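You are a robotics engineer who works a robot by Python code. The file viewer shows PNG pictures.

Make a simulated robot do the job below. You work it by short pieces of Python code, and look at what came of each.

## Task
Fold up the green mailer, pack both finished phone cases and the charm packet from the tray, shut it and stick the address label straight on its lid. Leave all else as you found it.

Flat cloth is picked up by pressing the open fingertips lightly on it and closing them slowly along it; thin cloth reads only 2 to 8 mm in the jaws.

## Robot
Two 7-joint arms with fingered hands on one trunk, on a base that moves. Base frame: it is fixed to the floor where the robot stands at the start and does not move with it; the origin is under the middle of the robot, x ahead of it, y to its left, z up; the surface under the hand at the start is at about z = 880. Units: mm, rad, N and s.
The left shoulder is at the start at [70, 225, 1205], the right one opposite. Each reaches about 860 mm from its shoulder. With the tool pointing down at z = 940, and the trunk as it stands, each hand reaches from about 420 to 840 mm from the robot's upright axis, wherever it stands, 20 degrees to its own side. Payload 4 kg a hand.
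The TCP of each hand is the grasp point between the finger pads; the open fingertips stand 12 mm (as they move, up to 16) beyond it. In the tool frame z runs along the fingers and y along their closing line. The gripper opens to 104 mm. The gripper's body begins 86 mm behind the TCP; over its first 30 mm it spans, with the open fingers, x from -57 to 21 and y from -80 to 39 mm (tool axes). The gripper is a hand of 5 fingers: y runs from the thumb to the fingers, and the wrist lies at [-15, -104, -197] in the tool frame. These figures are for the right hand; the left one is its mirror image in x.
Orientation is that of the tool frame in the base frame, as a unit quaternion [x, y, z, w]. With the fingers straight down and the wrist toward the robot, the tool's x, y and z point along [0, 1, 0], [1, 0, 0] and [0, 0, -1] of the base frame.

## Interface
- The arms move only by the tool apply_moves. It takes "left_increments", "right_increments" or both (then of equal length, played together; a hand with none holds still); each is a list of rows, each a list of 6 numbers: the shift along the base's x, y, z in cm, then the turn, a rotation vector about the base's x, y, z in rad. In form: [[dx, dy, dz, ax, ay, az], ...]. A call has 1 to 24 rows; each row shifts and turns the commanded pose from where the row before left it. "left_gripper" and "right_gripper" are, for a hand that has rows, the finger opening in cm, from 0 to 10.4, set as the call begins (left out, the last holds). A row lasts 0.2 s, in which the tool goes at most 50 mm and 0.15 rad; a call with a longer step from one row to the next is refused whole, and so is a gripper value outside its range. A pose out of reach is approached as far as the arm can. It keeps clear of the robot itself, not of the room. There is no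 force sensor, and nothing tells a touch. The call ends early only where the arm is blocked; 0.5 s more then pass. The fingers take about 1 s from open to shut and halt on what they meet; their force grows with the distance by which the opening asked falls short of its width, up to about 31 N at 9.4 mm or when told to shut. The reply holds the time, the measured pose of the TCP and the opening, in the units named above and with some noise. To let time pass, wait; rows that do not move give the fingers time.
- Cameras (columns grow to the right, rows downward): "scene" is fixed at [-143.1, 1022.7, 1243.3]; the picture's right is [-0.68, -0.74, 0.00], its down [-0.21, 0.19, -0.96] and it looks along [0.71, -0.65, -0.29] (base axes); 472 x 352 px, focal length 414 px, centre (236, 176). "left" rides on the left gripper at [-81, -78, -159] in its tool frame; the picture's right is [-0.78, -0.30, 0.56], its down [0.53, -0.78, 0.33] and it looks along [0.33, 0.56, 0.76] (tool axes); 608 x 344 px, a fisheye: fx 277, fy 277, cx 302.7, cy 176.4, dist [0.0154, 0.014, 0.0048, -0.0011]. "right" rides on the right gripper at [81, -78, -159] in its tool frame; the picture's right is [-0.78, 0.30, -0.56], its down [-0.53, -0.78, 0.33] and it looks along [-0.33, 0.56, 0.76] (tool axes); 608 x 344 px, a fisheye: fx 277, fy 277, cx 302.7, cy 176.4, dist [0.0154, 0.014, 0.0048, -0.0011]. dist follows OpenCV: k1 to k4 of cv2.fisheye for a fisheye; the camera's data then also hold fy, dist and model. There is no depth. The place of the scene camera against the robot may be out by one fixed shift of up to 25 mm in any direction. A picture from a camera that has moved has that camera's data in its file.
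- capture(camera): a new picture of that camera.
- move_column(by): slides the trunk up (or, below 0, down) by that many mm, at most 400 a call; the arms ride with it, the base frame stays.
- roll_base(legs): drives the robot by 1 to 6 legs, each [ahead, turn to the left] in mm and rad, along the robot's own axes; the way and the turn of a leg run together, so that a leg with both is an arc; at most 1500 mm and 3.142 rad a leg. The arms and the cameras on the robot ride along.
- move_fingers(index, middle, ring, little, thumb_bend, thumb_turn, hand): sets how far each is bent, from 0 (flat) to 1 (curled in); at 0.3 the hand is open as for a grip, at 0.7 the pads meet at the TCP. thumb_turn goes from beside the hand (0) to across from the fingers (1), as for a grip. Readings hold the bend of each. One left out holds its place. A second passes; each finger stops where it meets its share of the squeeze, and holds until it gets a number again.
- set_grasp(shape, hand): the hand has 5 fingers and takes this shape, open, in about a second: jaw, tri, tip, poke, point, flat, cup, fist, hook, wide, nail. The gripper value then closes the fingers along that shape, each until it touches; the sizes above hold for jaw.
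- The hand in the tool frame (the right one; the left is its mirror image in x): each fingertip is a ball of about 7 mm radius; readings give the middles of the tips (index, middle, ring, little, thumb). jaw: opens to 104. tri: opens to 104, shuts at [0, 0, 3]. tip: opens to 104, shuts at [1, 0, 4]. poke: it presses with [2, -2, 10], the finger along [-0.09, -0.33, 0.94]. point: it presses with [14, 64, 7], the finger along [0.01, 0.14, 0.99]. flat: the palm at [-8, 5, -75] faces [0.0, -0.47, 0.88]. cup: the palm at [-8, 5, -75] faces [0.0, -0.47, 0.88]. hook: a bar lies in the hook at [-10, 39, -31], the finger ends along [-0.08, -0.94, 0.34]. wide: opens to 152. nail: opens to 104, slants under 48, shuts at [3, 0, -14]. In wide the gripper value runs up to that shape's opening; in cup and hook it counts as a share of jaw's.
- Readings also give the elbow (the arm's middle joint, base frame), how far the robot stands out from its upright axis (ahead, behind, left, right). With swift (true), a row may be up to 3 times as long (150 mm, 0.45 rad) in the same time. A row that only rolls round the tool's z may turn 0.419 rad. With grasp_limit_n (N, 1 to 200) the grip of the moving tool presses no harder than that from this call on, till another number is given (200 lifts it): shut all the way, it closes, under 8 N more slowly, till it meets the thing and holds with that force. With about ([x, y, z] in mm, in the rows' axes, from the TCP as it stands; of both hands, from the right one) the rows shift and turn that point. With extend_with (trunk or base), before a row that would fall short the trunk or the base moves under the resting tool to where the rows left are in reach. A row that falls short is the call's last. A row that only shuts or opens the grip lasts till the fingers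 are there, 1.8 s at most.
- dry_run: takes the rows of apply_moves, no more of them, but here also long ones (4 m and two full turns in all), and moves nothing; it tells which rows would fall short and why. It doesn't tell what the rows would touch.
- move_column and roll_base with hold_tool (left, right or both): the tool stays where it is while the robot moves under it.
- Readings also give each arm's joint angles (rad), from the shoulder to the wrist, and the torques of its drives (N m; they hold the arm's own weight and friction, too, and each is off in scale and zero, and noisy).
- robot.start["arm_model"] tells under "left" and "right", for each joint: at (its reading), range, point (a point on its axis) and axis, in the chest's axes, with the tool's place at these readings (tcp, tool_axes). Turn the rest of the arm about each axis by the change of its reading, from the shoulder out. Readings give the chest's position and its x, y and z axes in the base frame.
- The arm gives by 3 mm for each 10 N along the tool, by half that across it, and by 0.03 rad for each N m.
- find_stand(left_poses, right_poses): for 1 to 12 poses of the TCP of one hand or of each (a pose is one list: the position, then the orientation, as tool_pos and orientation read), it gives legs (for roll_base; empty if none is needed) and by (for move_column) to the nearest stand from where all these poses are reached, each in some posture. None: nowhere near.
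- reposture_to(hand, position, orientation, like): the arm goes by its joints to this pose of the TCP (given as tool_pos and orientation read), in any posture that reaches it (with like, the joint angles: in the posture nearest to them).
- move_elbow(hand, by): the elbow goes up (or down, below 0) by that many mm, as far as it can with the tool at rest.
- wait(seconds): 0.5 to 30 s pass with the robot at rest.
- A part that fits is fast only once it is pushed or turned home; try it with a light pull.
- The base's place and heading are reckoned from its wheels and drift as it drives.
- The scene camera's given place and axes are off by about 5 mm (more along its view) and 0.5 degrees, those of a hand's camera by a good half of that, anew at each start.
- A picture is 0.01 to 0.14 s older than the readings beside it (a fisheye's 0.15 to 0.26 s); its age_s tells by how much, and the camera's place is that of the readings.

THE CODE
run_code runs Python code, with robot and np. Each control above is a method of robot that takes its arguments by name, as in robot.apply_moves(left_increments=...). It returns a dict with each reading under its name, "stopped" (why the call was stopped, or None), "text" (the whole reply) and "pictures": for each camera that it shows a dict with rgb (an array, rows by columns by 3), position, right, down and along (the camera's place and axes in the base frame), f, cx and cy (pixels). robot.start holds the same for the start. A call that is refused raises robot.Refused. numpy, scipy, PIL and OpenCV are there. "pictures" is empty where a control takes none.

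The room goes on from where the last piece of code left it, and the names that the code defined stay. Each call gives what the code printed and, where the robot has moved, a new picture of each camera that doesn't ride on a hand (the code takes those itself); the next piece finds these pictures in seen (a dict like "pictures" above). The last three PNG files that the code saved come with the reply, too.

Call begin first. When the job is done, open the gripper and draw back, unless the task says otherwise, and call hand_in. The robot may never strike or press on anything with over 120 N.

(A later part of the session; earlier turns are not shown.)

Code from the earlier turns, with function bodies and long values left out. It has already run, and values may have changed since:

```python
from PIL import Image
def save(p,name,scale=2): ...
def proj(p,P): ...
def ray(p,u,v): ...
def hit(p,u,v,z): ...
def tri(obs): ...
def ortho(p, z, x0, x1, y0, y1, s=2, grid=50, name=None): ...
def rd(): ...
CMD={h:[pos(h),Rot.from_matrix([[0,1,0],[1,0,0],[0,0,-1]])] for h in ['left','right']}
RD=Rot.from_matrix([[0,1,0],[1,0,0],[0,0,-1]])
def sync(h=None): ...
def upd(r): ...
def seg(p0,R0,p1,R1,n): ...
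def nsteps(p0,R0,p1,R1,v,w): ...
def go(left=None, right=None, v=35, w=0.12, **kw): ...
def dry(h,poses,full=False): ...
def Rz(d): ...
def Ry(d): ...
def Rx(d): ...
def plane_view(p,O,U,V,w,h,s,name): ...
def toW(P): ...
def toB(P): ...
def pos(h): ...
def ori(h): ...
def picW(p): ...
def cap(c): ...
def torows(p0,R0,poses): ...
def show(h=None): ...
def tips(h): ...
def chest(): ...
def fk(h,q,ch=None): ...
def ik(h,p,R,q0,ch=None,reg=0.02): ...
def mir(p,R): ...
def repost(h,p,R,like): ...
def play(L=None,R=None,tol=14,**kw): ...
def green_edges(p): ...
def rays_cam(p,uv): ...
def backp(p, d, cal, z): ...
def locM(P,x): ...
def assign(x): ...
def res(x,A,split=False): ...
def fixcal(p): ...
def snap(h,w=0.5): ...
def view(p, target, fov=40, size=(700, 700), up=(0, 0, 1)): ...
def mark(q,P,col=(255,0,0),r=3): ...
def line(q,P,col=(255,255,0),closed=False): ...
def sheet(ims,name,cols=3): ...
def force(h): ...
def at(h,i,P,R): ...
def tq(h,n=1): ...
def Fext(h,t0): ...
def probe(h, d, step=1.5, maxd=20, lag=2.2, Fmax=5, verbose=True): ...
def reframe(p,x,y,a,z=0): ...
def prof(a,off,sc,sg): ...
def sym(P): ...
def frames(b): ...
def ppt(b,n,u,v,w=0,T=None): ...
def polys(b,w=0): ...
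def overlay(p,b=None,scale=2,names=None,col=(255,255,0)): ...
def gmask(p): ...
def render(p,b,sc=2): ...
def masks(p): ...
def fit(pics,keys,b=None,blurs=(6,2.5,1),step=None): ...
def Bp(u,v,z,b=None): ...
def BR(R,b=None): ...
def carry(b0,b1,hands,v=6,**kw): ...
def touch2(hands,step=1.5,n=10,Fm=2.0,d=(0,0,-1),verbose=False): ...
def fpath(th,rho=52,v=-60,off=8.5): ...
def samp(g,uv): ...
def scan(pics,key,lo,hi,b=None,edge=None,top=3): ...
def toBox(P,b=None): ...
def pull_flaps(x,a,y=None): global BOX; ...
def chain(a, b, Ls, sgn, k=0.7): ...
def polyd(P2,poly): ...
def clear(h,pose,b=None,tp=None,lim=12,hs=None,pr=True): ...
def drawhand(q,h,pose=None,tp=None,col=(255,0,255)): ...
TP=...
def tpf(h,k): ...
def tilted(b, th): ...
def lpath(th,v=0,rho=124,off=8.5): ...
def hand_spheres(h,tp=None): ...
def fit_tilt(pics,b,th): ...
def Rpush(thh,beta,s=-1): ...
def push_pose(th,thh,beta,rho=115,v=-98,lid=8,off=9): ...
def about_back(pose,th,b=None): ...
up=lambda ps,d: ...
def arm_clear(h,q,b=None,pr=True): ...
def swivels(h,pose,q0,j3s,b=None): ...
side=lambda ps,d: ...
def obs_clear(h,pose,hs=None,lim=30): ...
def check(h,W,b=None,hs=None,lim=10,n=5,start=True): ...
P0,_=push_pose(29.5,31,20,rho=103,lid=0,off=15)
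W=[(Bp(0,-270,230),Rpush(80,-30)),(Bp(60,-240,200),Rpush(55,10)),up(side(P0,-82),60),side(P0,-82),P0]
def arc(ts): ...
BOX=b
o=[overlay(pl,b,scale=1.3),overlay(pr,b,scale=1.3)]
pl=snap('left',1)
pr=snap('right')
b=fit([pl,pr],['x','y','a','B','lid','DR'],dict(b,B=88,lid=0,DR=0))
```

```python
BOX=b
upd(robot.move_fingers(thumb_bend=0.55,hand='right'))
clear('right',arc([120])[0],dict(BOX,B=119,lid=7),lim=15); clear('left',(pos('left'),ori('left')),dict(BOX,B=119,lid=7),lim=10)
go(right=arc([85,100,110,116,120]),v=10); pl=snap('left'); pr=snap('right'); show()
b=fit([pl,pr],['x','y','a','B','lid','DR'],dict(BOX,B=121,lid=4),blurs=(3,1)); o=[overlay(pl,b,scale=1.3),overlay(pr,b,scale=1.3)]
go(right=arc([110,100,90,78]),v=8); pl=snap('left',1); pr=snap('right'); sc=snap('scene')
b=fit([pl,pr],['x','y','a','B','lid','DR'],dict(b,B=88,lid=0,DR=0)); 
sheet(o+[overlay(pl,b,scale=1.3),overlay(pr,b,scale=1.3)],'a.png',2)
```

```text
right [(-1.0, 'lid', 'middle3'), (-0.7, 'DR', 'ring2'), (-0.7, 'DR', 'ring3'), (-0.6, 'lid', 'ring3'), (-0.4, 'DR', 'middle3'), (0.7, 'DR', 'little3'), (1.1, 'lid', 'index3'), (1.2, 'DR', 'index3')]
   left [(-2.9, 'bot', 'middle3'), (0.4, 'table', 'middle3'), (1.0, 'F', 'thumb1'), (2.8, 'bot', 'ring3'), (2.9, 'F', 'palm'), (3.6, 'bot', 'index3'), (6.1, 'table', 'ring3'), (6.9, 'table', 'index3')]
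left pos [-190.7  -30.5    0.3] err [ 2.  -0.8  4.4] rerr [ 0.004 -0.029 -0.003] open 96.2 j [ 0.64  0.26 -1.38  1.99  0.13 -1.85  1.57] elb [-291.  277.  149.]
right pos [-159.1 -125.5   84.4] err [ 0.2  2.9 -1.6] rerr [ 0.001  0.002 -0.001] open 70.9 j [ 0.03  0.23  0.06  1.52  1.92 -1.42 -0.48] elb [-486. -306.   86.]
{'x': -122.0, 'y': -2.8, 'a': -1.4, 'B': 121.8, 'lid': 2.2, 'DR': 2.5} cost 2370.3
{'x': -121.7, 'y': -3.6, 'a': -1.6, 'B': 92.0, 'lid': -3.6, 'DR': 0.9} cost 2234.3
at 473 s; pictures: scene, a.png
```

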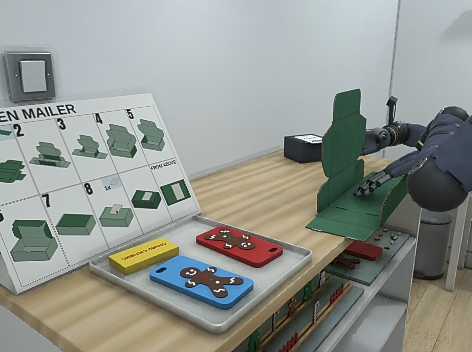

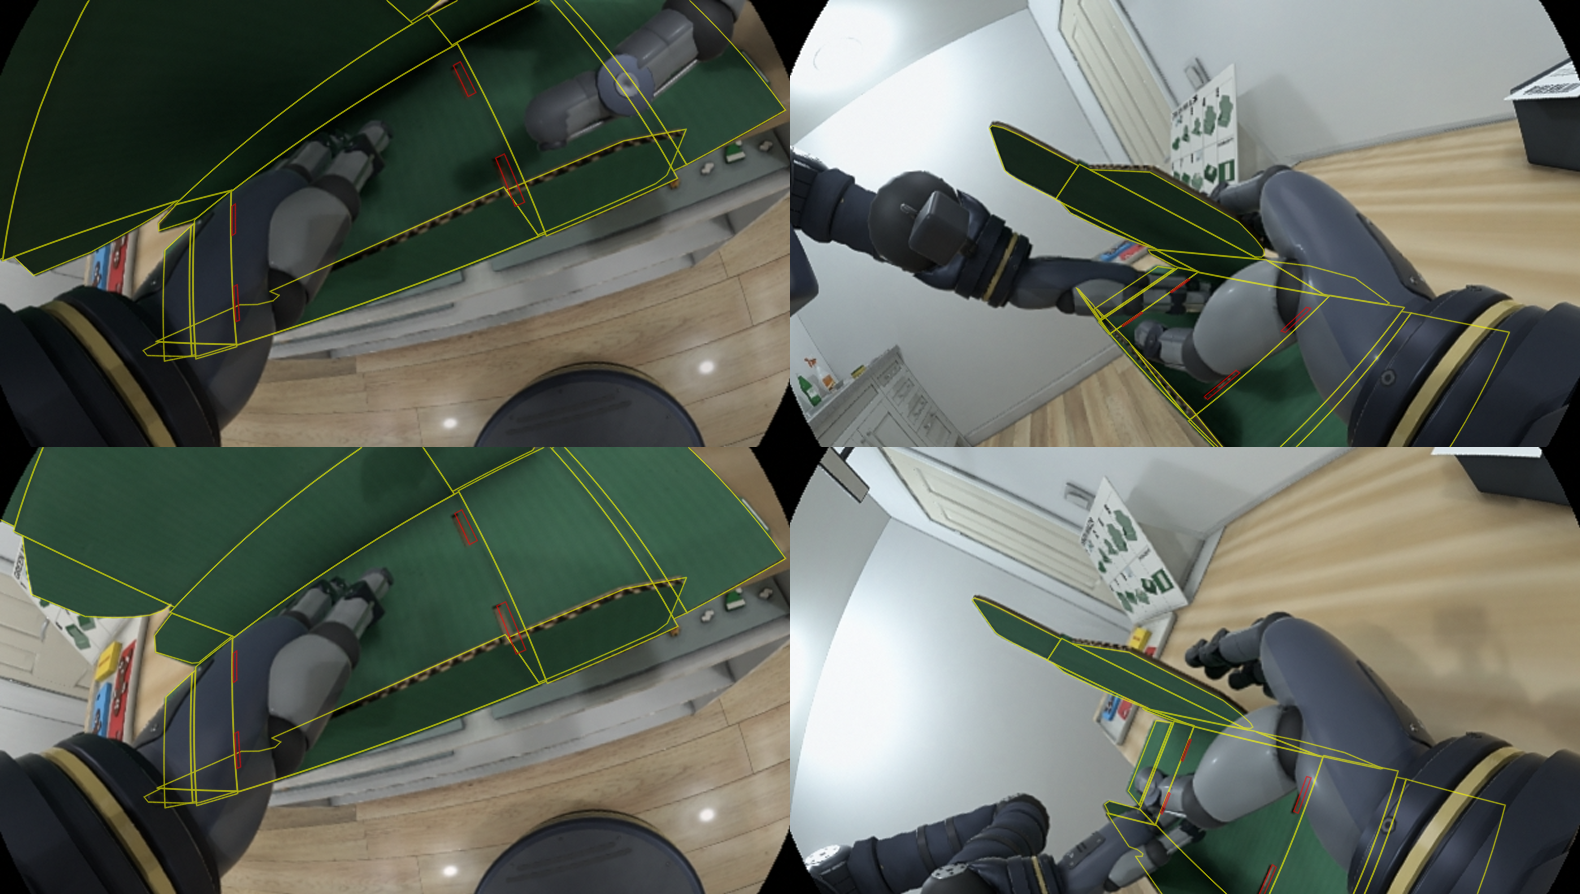

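```python
BOX=dict(b,B=89,lid=0,DR=0)
P1=side(CMD['right'],-95)
W=[P1,(P1[0]+[-30,-20,90],Rpush(85,-20)),(Bp(-20,-250,200),BR(Ry(5)*RD))]
check('right',W); r=dry('right',W)
WL=[up(CMD['left'],25),(Bp(-100,0,110),None),(Bp(-30,230,200),BR(Ry(5)*RD))]
WL=[(p,R if R is not None else CMD['left'][1]) for p,R in WL]
check('left',WL); r2=dry('left',WL)
if 'every row' in r['text'] and 'every row' in r2['text']:
    go(right=W[0],v=15); go(right=W[1:]); go(left=WL[0],v=6); go(left=WL[1:]); show()
    pl=snap('left'); pr=snap('right'); sc=snap('scene')
    b=fit([pl,pr],['x','y','a','B','lid'],BOX); scan([pl,pr],'F',70,110,b)
    sheet([overlay(pl,b,scale=2),overlay(pr,b,scale=2)],'a.png',1)
```

```text
right 0 []
   right 1 []
   right 2 []
every row is in reach
right fingertips at the last pose, as now bent (base frame): [[459.0, -123.0, 1071.0], [465.0, -140.0, 1070.0], [470.0, -156.0, 1073.0], [472.0, -171.0, 1093.0], [377.0, -145.0, 1078.0]]
   left 0 [(-4.8, 'bot', 'middle3'), (-1.5, 'table', 'middle3'), (2.2, 'F', 'thumb1')]
   left 1 []
   left 2 []
every row is in reach
left fingertips at the last pose, as now bent (base frame): [[378.0, 332.0, 1097.0], [382.0, 355.0, 1090.0], [368.0, 375.0, 1096.0], [343.0, 391.0, 1110.0], [348.0, 294.0, 1122.0]]
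left pos [-145.3  229.1  201. ] err [ 0.2  1.9 -1. ] rerr [ 0.    -0.003 -0.001] open 96.2 j [ 1.55  1.29 -1.52  2.43  1.07 -1.37  1.2 ] elb [-368.  527.  398.]
right pos [-148.8 -251.9  201.6] err [-0.4  1.1 -0.4] rerr [ 0.005  0.003 -0.002] open 70.5 j [ 0.69  0.92 -0.51  2.37  0.9  -1.8   0.92] elb [-379. -491.  251.]
{'x': -121.5, 'y': -1.3, 'a': -1.4, 'B': 90.2, 'lid': -2.2} cost 843.4
F per view [(85.5, 0.09), (85.5, 0.53)] joint 85.5
at 485 s; pictures: scene, a.png
```

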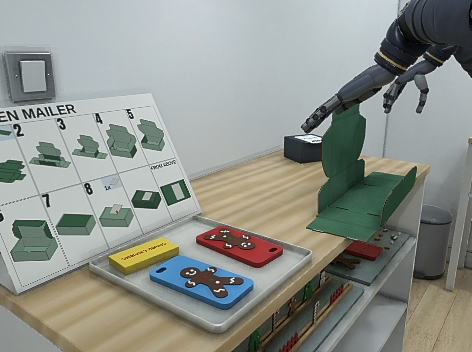

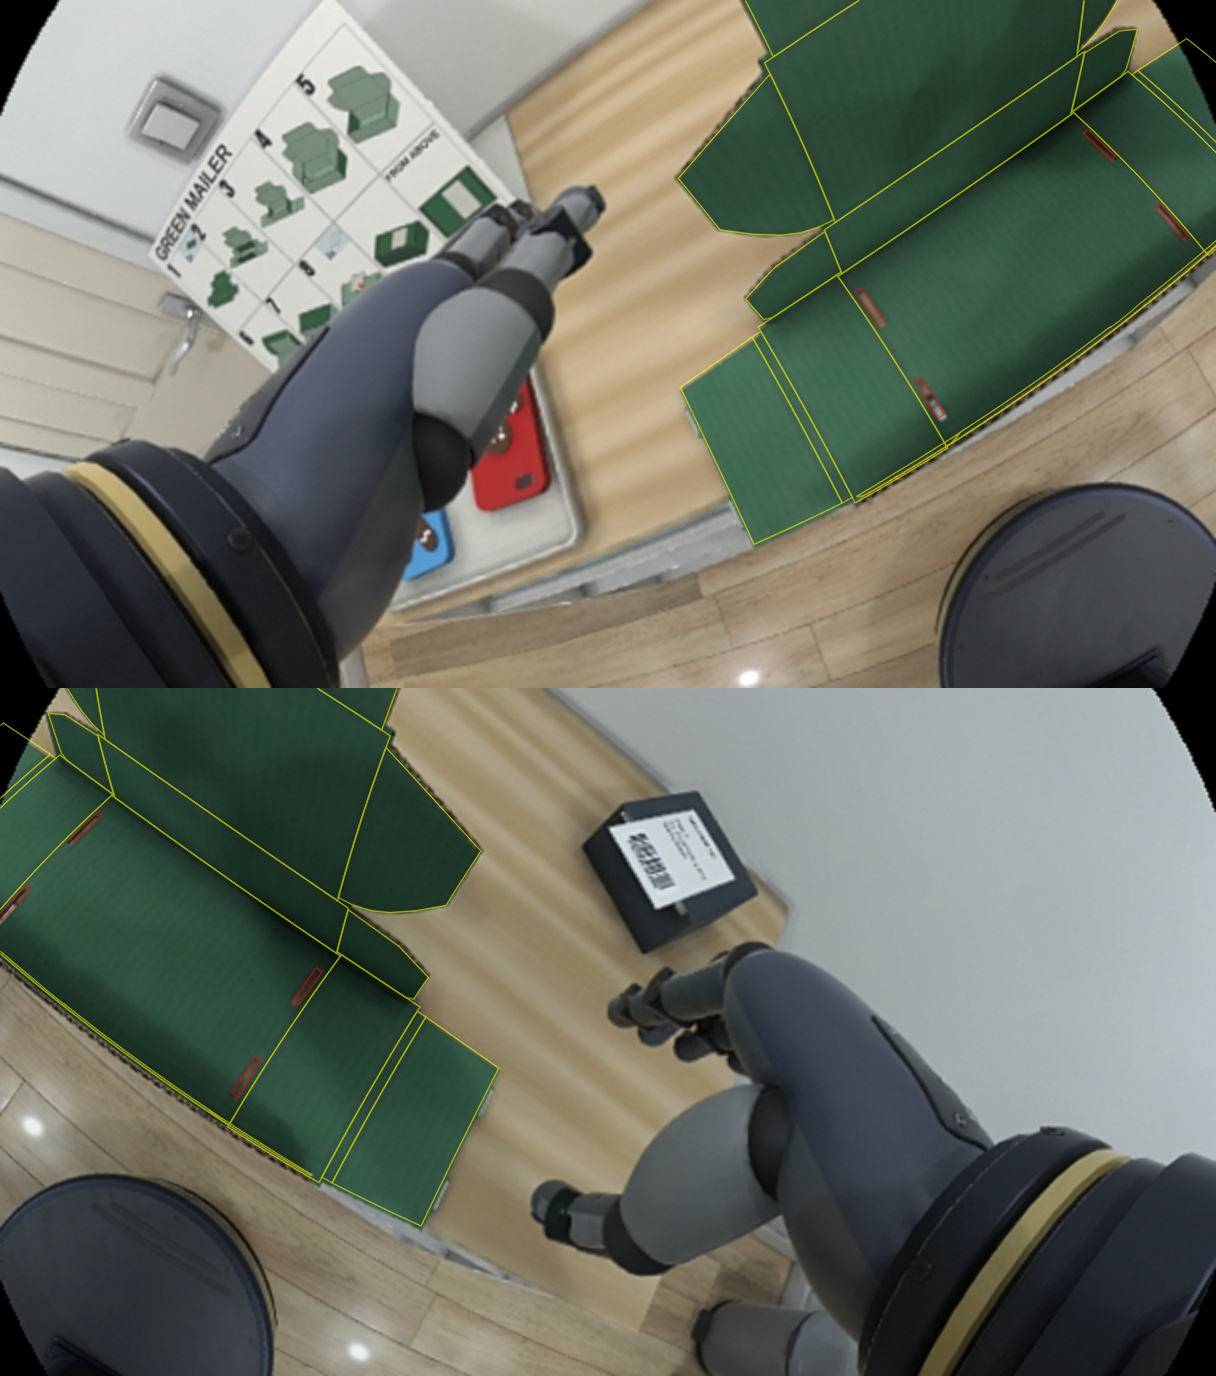

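```python
BOX=dict(b,B=89,lid=-1,F=86.5)
upd(robot.roll_base(legs=[[-70,np.radians(-2)]])); upd(robot.wait(seconds=0.5)); sync(); print(chest()[0])
for h in ('left','right'): upd(robot.set_grasp(shape='point',hand=h))
go(left=(Bp(-10,230,180),BR(Ry(5)*RD)),right=(Bp(-10,-230,180),BR(Ry(5)*RD)))
pl=snap('left'); pr=snap('right'); BOX=fit([pl,pr],['x','y','a'],BOX); show()
HS={(h,k):hand_spheres(h,tpf(h,k)) for h in ('left','right') for k in TP}
def ear_pose(h,k,phi,yaw,pit,r=46,z=38,off=8.5):
    s=1 if h=='left' else -1; n='e'+k+('L' if s>0 else 'R'); b=dict(BOX); b[n]=phi
    P=ppt(b,n,(68.8+z)*(1 if k=='B' else -1),s*(110.3+r),-off)
    return at(h,tpf(h,'point')[0],P,BR(Rz(-s*yaw)*Ry(pit)*RD)),b,n
for k in 'FB':
    R_=[]
    for yaw in (20,35,50,65,80):
        for pit in (0,-12,-25):
            m=[]
            for phi in (-8,0,30,60,90,118):
                ps,b,n=ear_pose('right',k,phi,yaw,pit); b[n]=max(phi,0)
                if k=='B': b['eFR']=92
                o=[c for c in clear('right',ps,b,hs=HS['right','point'],lim=30,pr=False) if not(c[1]==n and c[2] in('index3',))]
                o=[(c[0]+(5 if c[2]=='index2' else 0),)+c[1:] for c in o]
                m.append(min(o) if o else (30,))
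            R_.append((min(m),yaw,pit))
    R_.sort(reverse=True); print(k,R_[:6])
```

```text
[-642.29756742    0.9822841   400.2       ]
{'x': -123.5, 'y': -1.4, 'a': -1.6} cost 1004.7
left pos [-124.6  228.5  181. ] err [ 1.2 -0.4 -1. ] rerr [ 0.001  0.002 -0.002] open 96.0 j [ 1.49  1.17 -1.52  2.13  1.04 -1.28  1.09] elb [-387.  506.  386.]
right pos [-137.1 -228.   183.5] err [0.  2.9 1.5] rerr [-0.003 -0.003 -0.002] open 0.0 j [ 0.84  0.69 -0.68  2.05  0.74 -1.74  0.79] elb [-403. -444.  236.]
F [((10.0, 'eFR', 'index2'), 50, -25), ((8.2, 'eFR', 'index2'), 50, -12), ((7.5, 'eFR', 'index2'), 65, -25), ((6.0, 'eFR', 'index2'), 65, -12), ((6.0, 'eFR', 'index2'), 50, 0), ((4.6, 'eFR', 'index2'), 65, 0)]
B [((2.7, 'eBR', 'index2'), 80, -25), ((0.7999999999999998, 'eBR', 'index2'), 65, -12), ((0.7000000000000002, 'eBR', 'index2'), 50, 0), ((-0.5999999999999996, 'eBR', 'index2'), 35, 0), ((-0.7999999999999998, 'eBR', 'index2'), 65, -25), ((-1.4000000000000004, 'eBR', 'index2'), 50, -12)]
at 492 s; pictures: scene
```

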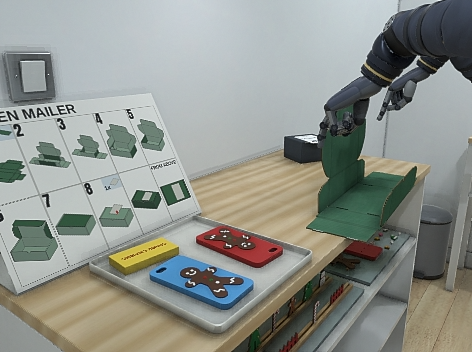

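```python
def hold_point(h,u,v,yaw=50,pit=-10,F=9):
    s=1 if h=='left' else -1; R=BR(Rz(-s*yaw)*Ry(pit)*RD); t=tpf(h,'point')[0]
    W=[at(h,t,Bp(u-15,v+s*30,130),R),at(h,t,Bp(u,v,60),R),at(h,t,Bp(u,v,17),R)]
    check(h,W,lim=6); go(**{h:W[:2]}); go(**{h:W[2]},v=15); touch2((h,),step=2,Fm=F)
def measure(keys,init=None,hands=('left','right'),pose=True,blurs=(4,2,1)):
    P=[snap(h) for h in hands]; b=dict(BOX,**(init or {}))
    if pose: b=fit(P,['x','y','a'],b,blurs=blurs)
    for k in keys: b[k]=scan(P,k,b.get(k,0)-25,b.get(k,0)+25,b)
    return b,P
hold_point('left',0,25)
E_=lambda ph:ear_pose('right','F',ph,50,-20)[0]
W=[up(E_(-18),80),E_(-18)]; check('right',W,lim=6); dry('right',W+[E_(p) for p in (0,30,60,90,118)])
go(right=W[0]); go(right=W[1],v=15)
go(right=[E_(p) for p in range(-5,116,10)]+[E_(117)],v=9)
b,P=measure(['eFR'],{'eFR':117}); o=[overlay(p,b,scale=1.3) for p in P]
go(right=[E_(p) for p in (100,85,70,55)],v=9)
b,P=measure(['eFR'],{'eFR':90}); sheet(o+[overlay(p,b,scale=1.3) for p in P],'a.png',2)
```

```text
left 0 []
   left 1 []
   left 2 [(2.0, 'F', 'thumb1')]
left contact: tips [ 8.8 49.4 54.1 58.2 28.7] err [ 0.5 -2.1  7.9] F [ 3.1 -0.7 10.9]
   right 0 []
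   right 1 []
every row is in reach
right fingertips at the last pose, as now bent (base frame): [[358.0, 4.0, 918.0], [343.0, -80.0, 953.0], [355.0, -90.0, 956.0], [364.0, -98.0, 960.0], [337.0, -27.0, 937.0]]
{'x': -125.3, 'y': -2.5, 'a': -1.7} cost 1504.6
eFR per view [(112.0, 0.2), (122.0, 0.4)] joint 122.0
{'x': -124.0, 'y': -2.9, 'a': -1.2} cost 1303.7
eFR per view [(81.5, 0.08), (87.5, 0.28)] joint 87.5
at 518 s; pictures: scene, a.png
```

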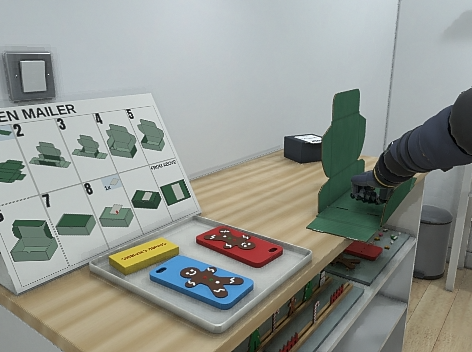

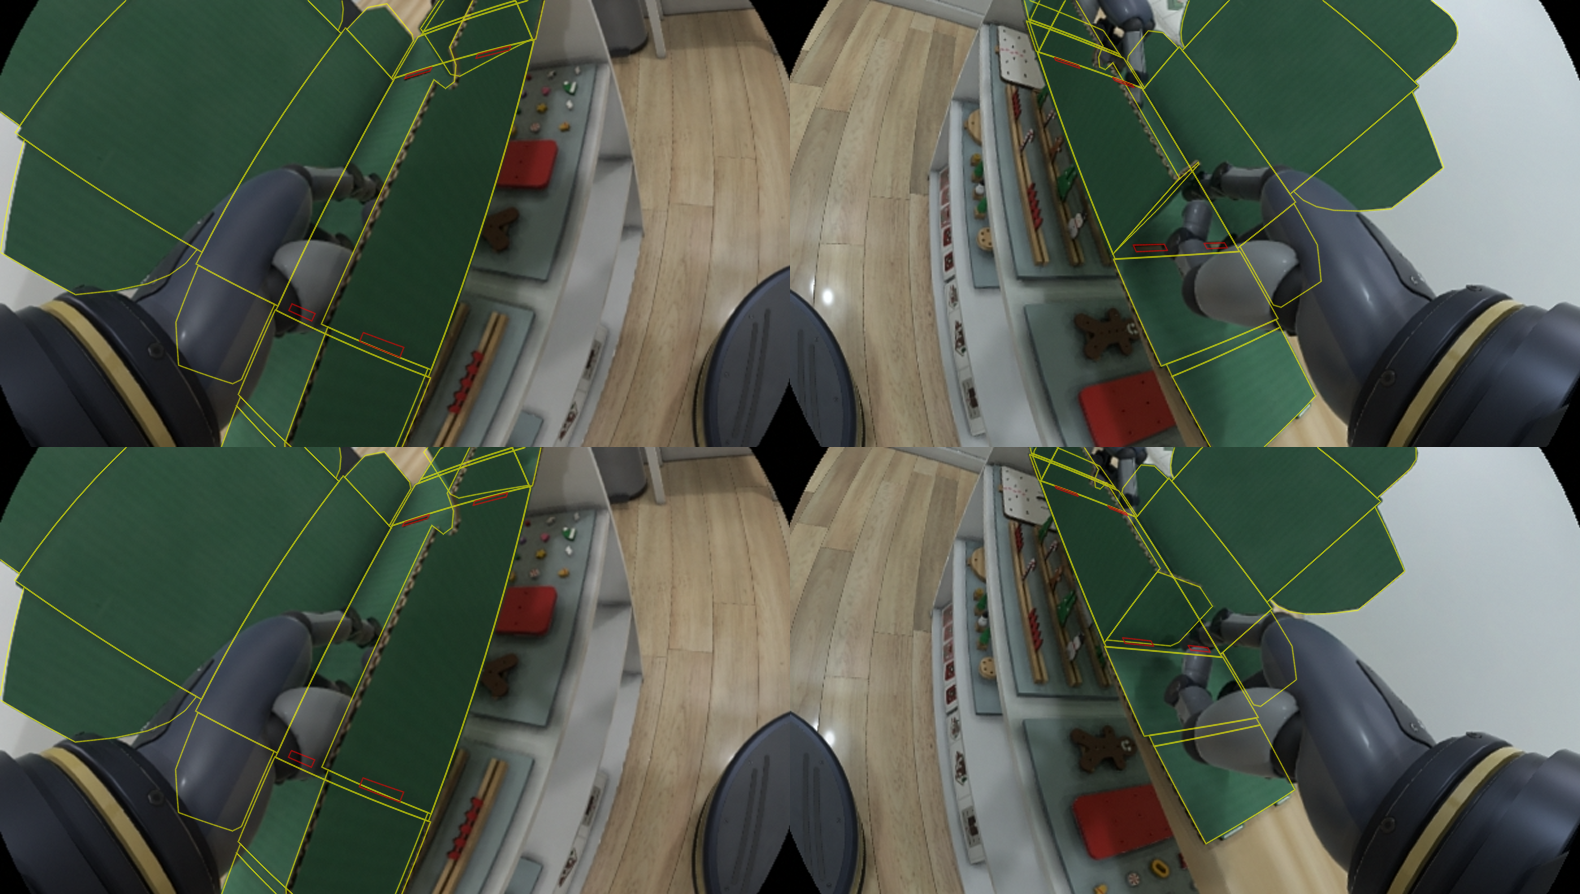

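```python
BOX['eFR']=88
def EB(h,ph): return ear_pose(h,'B',ph,float(np.interp(ph,[0,40,90],[78,70,50])),float(np.interp(ph,[0,118],[-22,-14])),r=47,z=35)[0]
W=[side(CMD['right'],-70),side(EB('right',-20),-50),EB('right',-20)]
check('right',W,lim=8)
for p in (0,20,45,70,95,118): clear('right',EB('right',p),dict(BOX,eBR=p),lim=8)
r=dry('right',W+[EB('right',p) for p in (0,30,60,90,118)])
if 'every row' in r['text']:
    go(right=W[:2],v=25); go(right=W[2],v=12)
    go(right=[EB('right',p) for p in range(-10,116,10)]+[EB('right',118)],v=9)
    pr=snap('right'); o=[overlay(pr,dict(BOX,eBR=118),scale=1.3)]
    go(right=[EB('right',p) for p in (100,85,70)],v=9)
    go(right=[side(CMD['right'],-70),(Bp(0,-230,120),BR(Rz(20)*Ry(10)*RD))])
    b,P=measure(['eFR','eBR'],{'eBR':90},hands=('right',)); sheet(o+[overlay(p,b,scale=1.3) for p in P],'a.png',2)
    Image.fromarray(overlay(view(P[0],Bp(0,-110,30),50,(900,700),up=(1,0,0)),b,scale=1)['rgb']).save('b.png')
```

```text
right 0 []
   right 1 []
   right 2 []
   right [(-3.6, 'eBR', 'index2'), (-3.0, 'eBR', 'index3')]
   right [(-0.1, 'eBR', 'index3'), (0.2, 'eBR', 'index2')]
   right [(-0.1, 'eBR', 'index3'), (3.6, 'eBR', 'index2')]
   right [(-0.1, 'eBR', 'index3'), (5.8, 'eBR', 'index2')]
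   right [(-0.0, 'eBR', 'index3'), (7.6, 'eBR', 'index2')]
   right [(0.2, 'eBR', 'index3'), (1.6, 'eFR', 'thumb3')]
every row is in reach
right fingertips at the last pose, as now bent (base frame): [[407.0, 19.0, 918.0], [393.0, -64.0, 958.0], [406.0, -74.0, 961.0], [415.0, -81.0, 966.0], [387.0, -13.0, 937.0]]
{'x': -126.4, 'y': -1.6, 'a': -1.0} cost 355.9
eFR per view [(82.0, 0.53)] joint 82.0
eBR per view [(79.0, 0.78)] joint 79.0
at 533 s; pictures: scene, a.png, b.png
```

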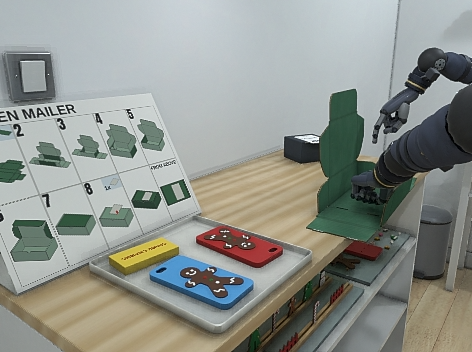

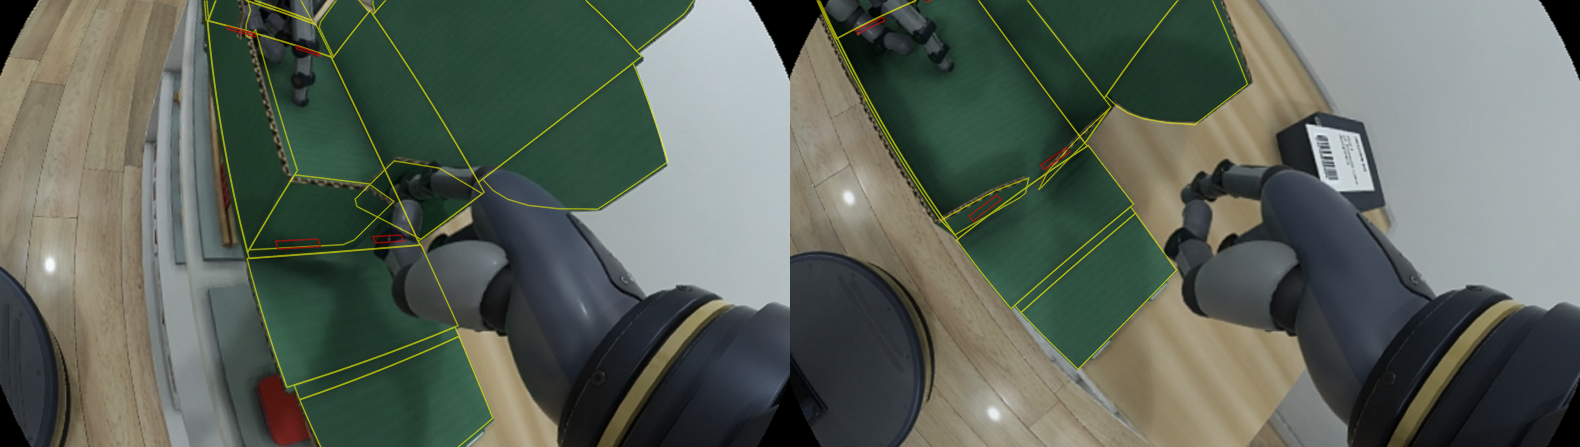

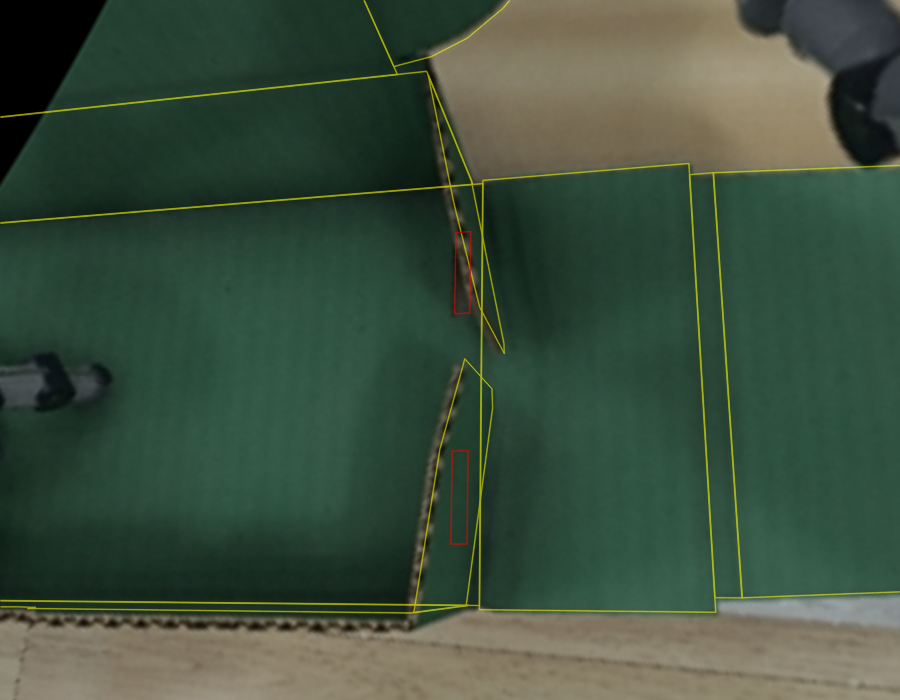

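```python
BOX=dict(b,eFR=83,eBR=80)
def EF(h,ph): return ear_pose(h,'F',ph,50,-20)[0]
def EB(h,ph): return ear_pose(h,'B',ph,float(np.interp(ph,[0,40,90,130],[78,70,55,55])),float(np.interp(ph,[0,118],[-22,-20])),r=47,z=38)[0]
clear('right',EB('right',130),dict(BOX,eBR=130,eFR=90),lim=8); clear('right',EF('right',126),dict(BOX,eBR=90,eFR=126),lim=8)
W=[side(EB('right',65),-50),EB('right',65)]; check('right',W,lim=6)
go(right=W[0]); go(right=W[1],v=15)
go(right=[EB('right',p) for p in (80,95,110,120,130)],v=9)
go(right=[EB('right',p) for p in (110,90,70)],v=9)
go(right=[side(CMD['right'],-20),side(EF('right',65),-15),EF('right',65)],v=15)
go(right=[EF('right',p) for p in (80,95,110,120,126)],v=9)
go(right=[EF('right',p) for p in (110,90,70)],v=9)
go(right=[side(CMD['right'],-70),(Bp(10,-215,120),BR(Rz(20)*Ry(10)*RD))])
b,P=measure(['eFR','eBR','F'],{'eBR':90,'eFR':90},hands=('right',))
Image.fromarray(overlay(view(P[0],Bp(0,-110,30),50,(900,700),up=(1,0,0)),b,scale=1)['rgb']).save('b.png')
```

```text
right [(0.6, 'eBR', 'index3'), (3.0, 'eFR', 'thumb3')]
   right [(0.8, 'eFR', 'index3'), (3.5, 'eFR', 'index2'), (5.9, 'eFR', 'thumb3'), (7.6, 'F', 'thumb3')]
   right 0 []
   right 1 []
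{'x': -126.9, 'y': -2.8, 'a': -0.5} cost 1060.9
eFR per view [(88.0, 0.48)] joint 88.0
eBR per view [(85.0, 0.72)] joint 85.0
F per view [(84.5, 0.52)] joint 84.5
at 549 s; pictures: scene, b.png
```

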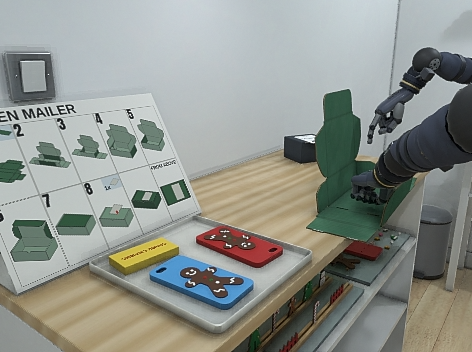

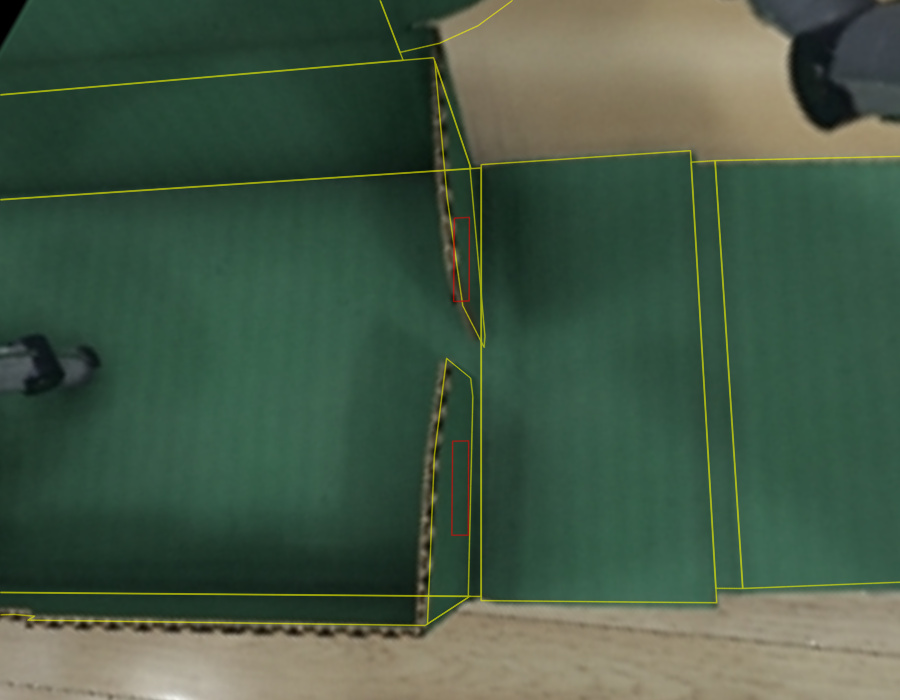

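```python
BOX=dict(b,eFR=89,eBR=87)
go(left=up(CMD['left'],25),v=6)
W=[(CMD['left'][0]+[-20,30,90],CMD['left'][1]),(Bp(-10,230,200),BR(Ry(0)*RD))]; check('left',W)
go(left=W); go(right=(Bp(-10,-230,200),BR(Ry(0)*RD)))
pl=snap('left'); pr=snap('right'); sc=snap('scene')
b=fit([pl,pr],['x','y','a','B','lid'],BOX); b['F']=scan([pl,pr],'F',70,110,b)
sheet([overlay(pl,b,scale=1.3),overlay(pr,b,scale=1.3)],'a.png',2)
```

```text
left 0 []
   left 1 []
{'x': -124.2, 'y': 0.1, 'a': -1.5, 'B': 82.8, 'lid': -0.4} cost 592.9
F per view [(84.0, 0.55), (83.5, 0.51)] joint 84.0
at 557 s; pictures: scene, a.png
```

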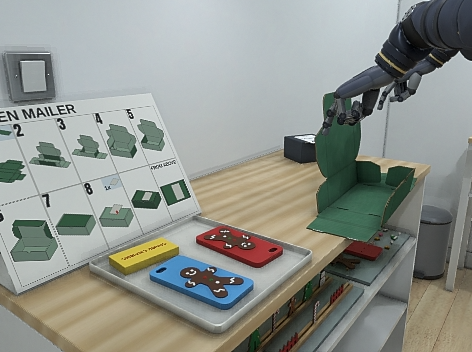

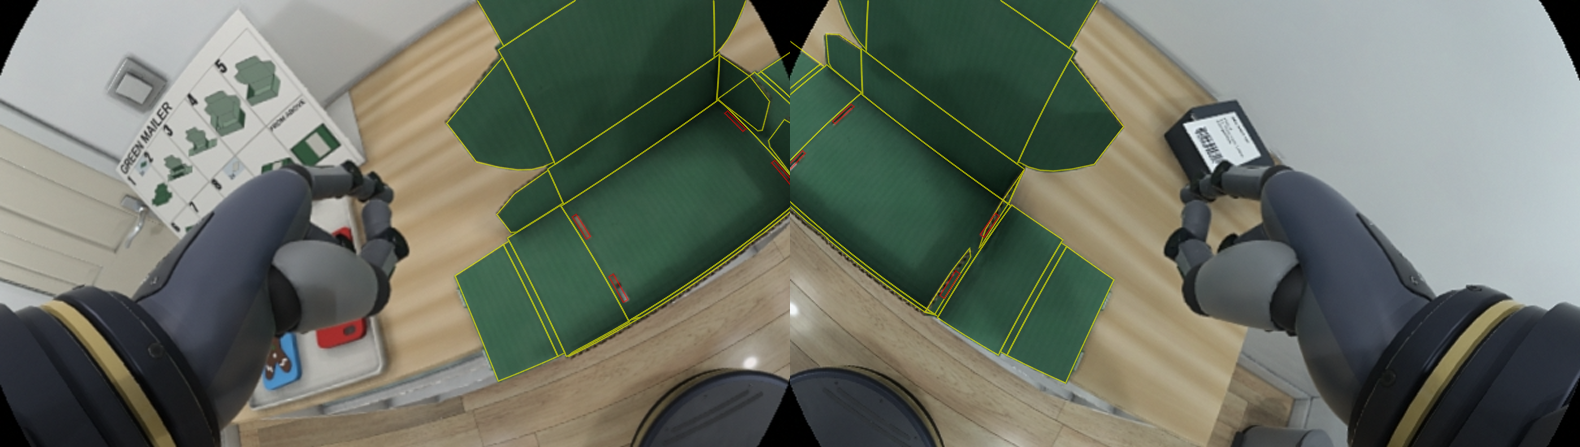

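```python
BOX=b
for i in range(2):
    upd(robot.wait(seconds=30)); pl=snap('left'); pr=snap('right')
    b=fit([pl,pr],['x','y','a','B','lid'],BOX,blurs=(2,1)); b['F']=scan([pl,pr],'F',70,110,b); scan([pr],'eFR',70,110,b); scan([pr],'eBR',70,110,b)
```

```text
{'x': -123.8, 'y': 0.1, 'a': -1.5, 'B': 83.3, 'lid': -0.9} cost 613.4
F per view [(83.5, 0.53), (83.0, 0.49)] joint 83.5
eFR per view [(86.5, 0.41)] joint 86.5
eBR per view [(85.5, 0.62)] joint 85.5
{'x': -123.7, 'y': 0.0, 'a': -1.5, 'B': 83.4, 'lid': -1.0} cost 621.4
F per view [(83.5, 0.54), (83.0, 0.5)] joint 83.5
eFR per view [(86.5, 0.43)] joint 86.5
eBR per view [(86.0, 0.63)] joint 86.0
at 619 s; pictures: scene
```

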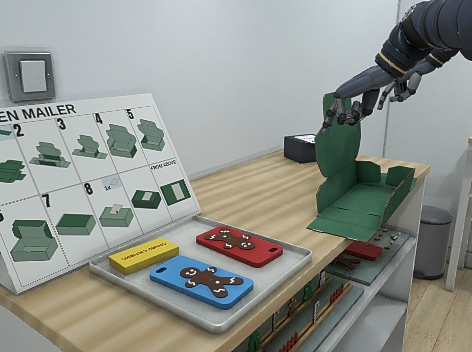

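```python
BOX=dict(b,eFR=88,eBR=87,B=83,lid=-0.5)
def best_hold(h,us,vs,yaws,pits,bs):
    s=1 if h=='left' else -1; R_=[]
    for u in us:
        for v in vs:
            for yaw in yaws:
                for pit in pits:
                    ps=at(h,tpf(h,'point')[0],Bp(u,v,7),BR(Rz(-s*yaw)*Ry(pit)*RD))
                    o=[c for b_ in bs for c in clear(h,ps,b_,hs=HS[h,'point'],lim=40,pr=False) if c[1] not in('bot','table')]
                    R_.append((min(o),u,v,yaw,pit))
    R_.sort(reverse=True); print(R_[:5]); return R_[0][1:]
hp=best_hold('right',(0,12,25),(-10,10),(20,40,60,75),(-5,5,12),[BOX])
```

```text
[((28.5, 'F', 'thumb1'), 25, 10, 20, 12), ((27.6, 'F', 'thumb1'), 0, 10, 60, 5), ((27.3, 'eFR', 'little2'), 25, -10, 20, 12), ((27.1, 'F', 'thumb1'), 12, 10, 40, 12), ((24.2, 'lid', 'palm'), 25, 10, 40, 5)]
at 619 s; pictures: none, as the robot has not moved
```

```python
hold_point('right',2,0,yaw=55,pit=5,F=8)
h='left'
W=[up(EF(h,-18),80),EF(h,-18)]; check(h,W,lim=6)
r=dry(h,W+[EF(h,p) for p in (0,30,60,90,128)])
assert 'every row' in r['text']
go(left=W[0]); go(left=W[1],v=15)
go(left=[EF(h,p) for p in range(-5,126,10)]+[EF(h,128)],v=9)
go(left=[EF(h,p) for p in (110,90,70,55)],v=9)
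BOX['eFL']=90
W=[side(CMD[h],70),side(EB(h,-20),50),EB(h,-20)]; check(h,W,lim=8)
r=dry(h,W+[EB(h,p) for p in (0,30,60,90,132)])
assert 'every row' in r['text']
go(left=W[:2],v=25); go(left=W[2],v=12)
go(left=[EB(h,p) for p in range(-10,131,10)]+[EB(h,133)],v=9)
go(left=[EB(h,p) for p in (110,90,70)],v=9)
go(left=[side(CMD[h],70),(Bp(10,215,120),BR(Rz(-20)*Ry(10)*RD))])
b,P=measure(['eFL','eBL','F'],{'eBL':90,'eFL':90},hands=('left',))
Image.fromarray(overlay(view(P[0],Bp(0,110,30),50,(900,700),up=(1,0,0)),b,scale=1)['rgb']).save('b.png')
```

```text
right 0 []
   right 1 []
   right 2 []
right contact: tips [11.  73.1 77.6 82.5 39.9] err [-1.   1.5  6.8] F [1.3 0.2 8.7]
   left 0 []
   left 1 []
every row is in reach
left fingertips at the last pose, as now bent (base frame): [[311.0, 183.0, 926.0], [256.0, 253.0, 956.0], [261.0, 268.0, 960.0], [268.0, 278.0, 965.0], [277.0, 203.0, 941.0]]
   left 0 []
   left 1 []
   left 2 []
every row is in reach
left fingertips at the last pose, as now bent (base frame): [[375.0, 195.0, 927.0], [326.0, 269.0, 956.0], [332.0, 284.0, 960.0], [340.0, 293.0, 965.0], [342.0, 218.0, 941.0]]
{'x': -122.5, 'y': -1.6, 'a': -0.8} cost 645.8
eFL per view [(82.0, 0.42)] joint 82.0
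eBL per view [(90.0, 0.89)] joint 90.0
F per view [(83.0, 0.85)] joint 83.0
at 659 s; pictures: scene, b.png
```

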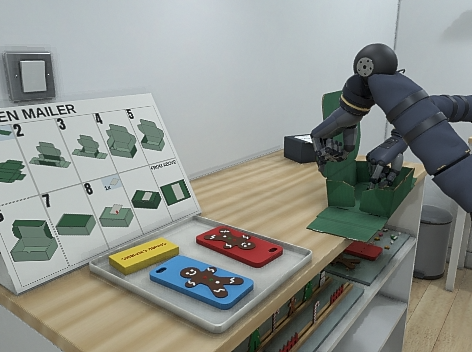

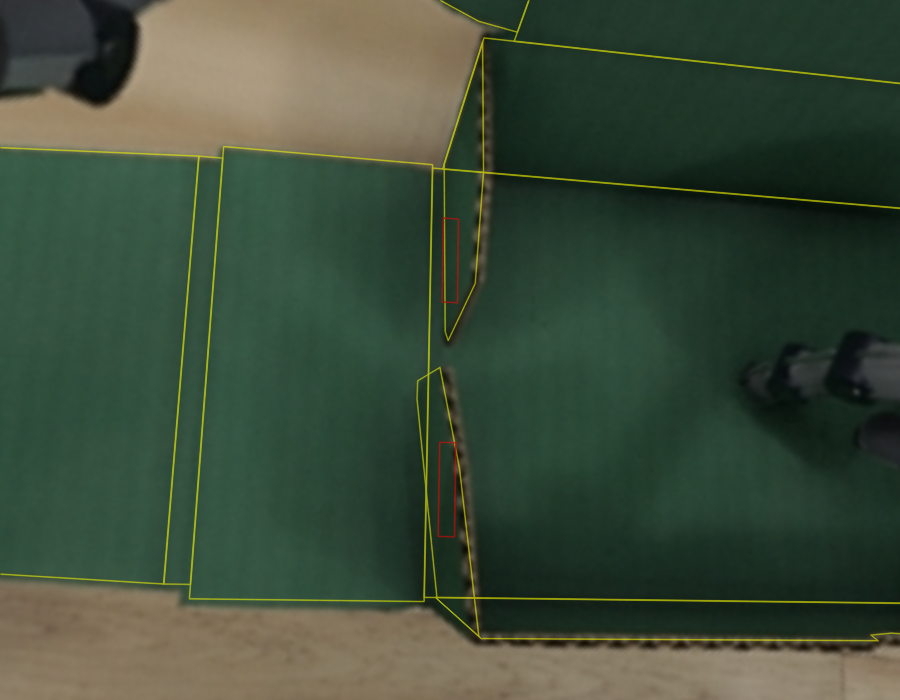

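```python
BOX=dict(BOX,eBL=91,eFL=84)
clear(h,EF(h,135),dict(BOX,eFL=135),lim=8)
W=[side(EF(h,65),40),EF(h,65)]; check(h,W,lim=6)
go(left=W[0]); go(left=W[1],v=15)
go(left=[EF(h,p) for p in (80,95,110,120,130,135)],v=9)
go(left=[EF(h,p) for p in (110,90,70)],v=9)
go(left=[side(CMD[h],70),(Bp(10,215,150),BR(Rz(-20)*Ry(10)*RD))])
go(right=up(CMD['right'],30),v=8); go(right=[(CMD['right'][0]+[-10,-30,80],None),(Bp(10,-215,150),BR(Rz(20)*Ry(10)*RD))])
P=[snap('left'),snap('right')]
b=fit(P,['x','y','a','B','lid'],dict(BOX,eFL=90))
for k in ('F','eFL','eBL','eFR','eBR'): b[k]=scan(P,k,70,110,b)
sheet([overlay(view(P[0],Bp(0,130,20),60,(800,700),up=(1,0,0)),b,scale=1),overlay(view(P[1],Bp(0,-130,20),60,(800,700),up=(1,0,0)),b,scale=1)],'a.png',2)
```

```text
left [(0.0, 'eFL', 'thumb3'), (0.8, 'eFL', 'index3'), (1.2, 'F', 'thumb3'), (2.5, 'eFL', 'index2'), (7.6, 'eFL', 'index1')]
   left 0 []
   left 1 []
{'x': -124.9, 'y': -0.8, 'a': -1.5, 'B': 82.6, 'lid': -0.5} cost 672.8
F per view [(83.5, 0.93), (82.0, 0.96)] joint 82.5
eFL per view [(91.0, 0.51), (93.0, 0.37)] joint 91.5
eBL per view [(90.5, 0.86), (70.0, 0.0)] joint 90.5
eFR per view [(88.0, 0.49), (87.0, 0.49)] joint 87.5
eBR per view [(88.5, 0.0), (86.5, 0.77)] joint 86.5
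at 674 s; pictures: scene, a.png
```

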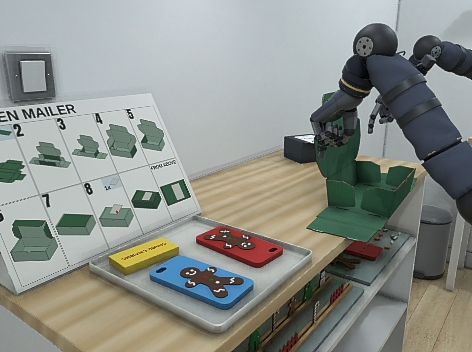

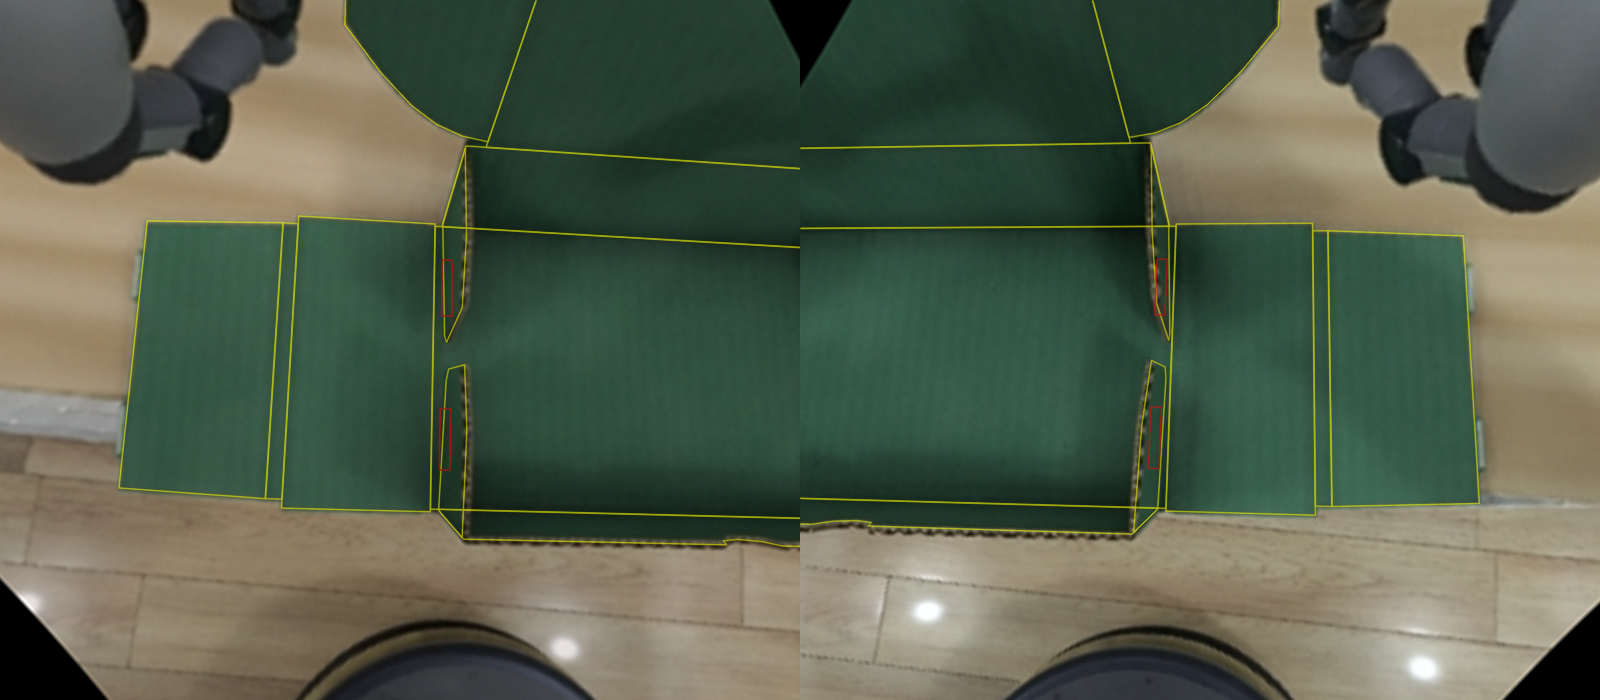

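```python
BOX=dict(b,eFL=92,eBL=91.5,eFR=89,eBR=88)
hold_point('right',5,-25,yaw=55,pit=5,F=8)
def side_pose(h,th,u=-53,rho=54,off=9,pit=-45,yaw=0):
    s=1 if h=='left' else -1; n='S'+('L' if s>0 else 'R'); b=dict(BOX); b[n]=th
    P=ppt(b,n,u,s*(113.7+rho),-off)
    return at(h,tpf(h,'point')[0],P,BR(Rz(-s*yaw)*Ry(pit)*RD)),b
h='left'
P0=side_pose(h,0,off=28)[0]
W=[(P0[0]+[-30,30,140],P0[1]),(P0[0]+[-40,0,60],P0[1]),(P0[0]+[-40,0,0],P0[1]),P0]
check(h,W,lim=10)
for t in (10,30,50,70,88): ps,b_=side_pose(h,t); clear(h,ps,b_,lim=8)
r=dry(h,W+[side_pose(h,t)[0] for t in (0,30,60,88)])
```

```text
right 0 []
   right 1 []
   right 2 [(5.2, 'eBR', 'little2')]
right contact: tips [ 9.9 71.7 76.2 80.9 38.8] err [-1.8  1.9  7.5] F [1.2 0.1 8.7]
   left 0 []
   left 1 []
   left 2 []
   left 3 [(7.7, 'SL', 'index2')]
   left [(-8.3, 'SL', 'index2'), (-8.3, 'SL', 'index3'), (1.8, 'TL', 'index2'), (1.8, 'TL', 'index3')]
   left [(-6.9, 'SL', 'index2'), (-6.9, 'SL', 'index3'), (-0.3, 'TL', 'index2'), (-0.3, 'TL', 'index3'), (6.6, 'IL', 'index2'), (6.8, 'IL', 'index3')]
   left [(-4.8, 'SL', 'index2'), (-4.8, 'SL', 'index3'), (-1.0, 'TL', 'index2'), (-1.0, 'TL', 'index3'), (4.9, 'IL', 'index2'), (5.5, 'IL', 'index3')]
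   left [(-2.1, 'SL', 'index2'), (-2.1, 'SL', 'index3'), (0.1, 'TL', 'index2'), (0.1, 'TL', 'index3'), (5.1, 'IL', 'index2'), (5.6, 'IL', 'index3')]
   left [(0.5, 'SL', 'index2'), (0.5, 'SL', 'index3'), (2.1, 'TL', 'index2'), (2.1, 'TL', 'index3'), (6.3, 'eFL', 'index2'), (6.3, 'eFL', 'index3'), (6.4, 'F', 'index2'), (6.8, 'IL', 'index2')]
left hand would fall short: row 8 (row 8: the arm would meet the robot's body; short by 28.0 mm and 0.0 rad; another posture of the arm reaches the last pose; with extend_with the robot looks for a place from which the rows are in reach)
left fingertips at the last pose, as now bent (base frame): [[282.0, 213.0, 939.0], [189.0, 215.0, 930.0], [180.0, 228.0, 932.0], [174.0, 239.0, 935.0], [242.0, 199.0, 935.0]]
at 687 s; pictures: scene
```

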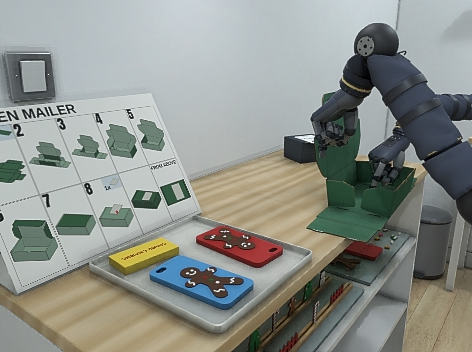

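```python
SP=lambda t,**k:side_pose(h,t,yaw=22,rho=52,**k)[0]
P0=SP(0,off=29)
W=[(P0[0]+[-30,30,140],P0[1]),(P0[0]+[-40,10,60],P0[1]),(P0[0]+[-40,10,0],P0[1]),P0]
check(h,W,lim=10)
r=dry(h,W+[SP(t) for t in (0,30,60,84)])
assert 'every row' in r['text']
go(left=W[:3]); go(left=W[3],v=12)
go(left=[SP(t) for t in (0,10,20,30,40,50,60,70,78,84)],v=9); show()
P=[snap('left'),snap('right')]; b=dict(BOX,SL=84); o=[overlay(p,b,scale=1.3) for p in P]
go(left=[SP(t) for t in (70,55,40)],v=9)
P1=CMD[h]; W=[(P1[0]+[-45,10,0],P1[1]),(P1[0]+[-40,110,70],P1[1]),(Bp(0,290,170),BR(Rz(-30)*RD))]
check(h,W,dict(BOX,SL=58),lim=10)
sheet(o,'a.png',2)
```

```text
left 0 []
   left 1 []
   left 2 []
   left 3 [(7.3, 'SL', 'index2'), (9.6, 'TL', 'index2')]
every row is in reach
left fingertips at the last pose, as now bent (base frame): [[281.0, 216.0, 936.0], [195.0, 253.0, 927.0], [192.0, 268.0, 929.0], [190.0, 280.0, 932.0], [239.0, 218.0, 932.0]]
left pos [-206.4  160.    14.2] err [2.7 1.4 3.7] rerr [ 0.002 -0.     0.003] open 95.7 j [-0.53  0.49 -0.16  2.07 -0.94 -0.04  1.26] elb [-675.  382.  135.]
right pos [-146.3  -80.6   14.3] err [0.  3.1 8.2] rerr [ 0.026 -0.015  0.002] open 0.4 j [ 0.85  0.56 -1.19  1.72  0.98 -1.02  0.01] elb [-382. -407.  216.]
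   left 0 []
   left 1 []
   left 2 []
at 698 s; pictures: scene, a.png
```

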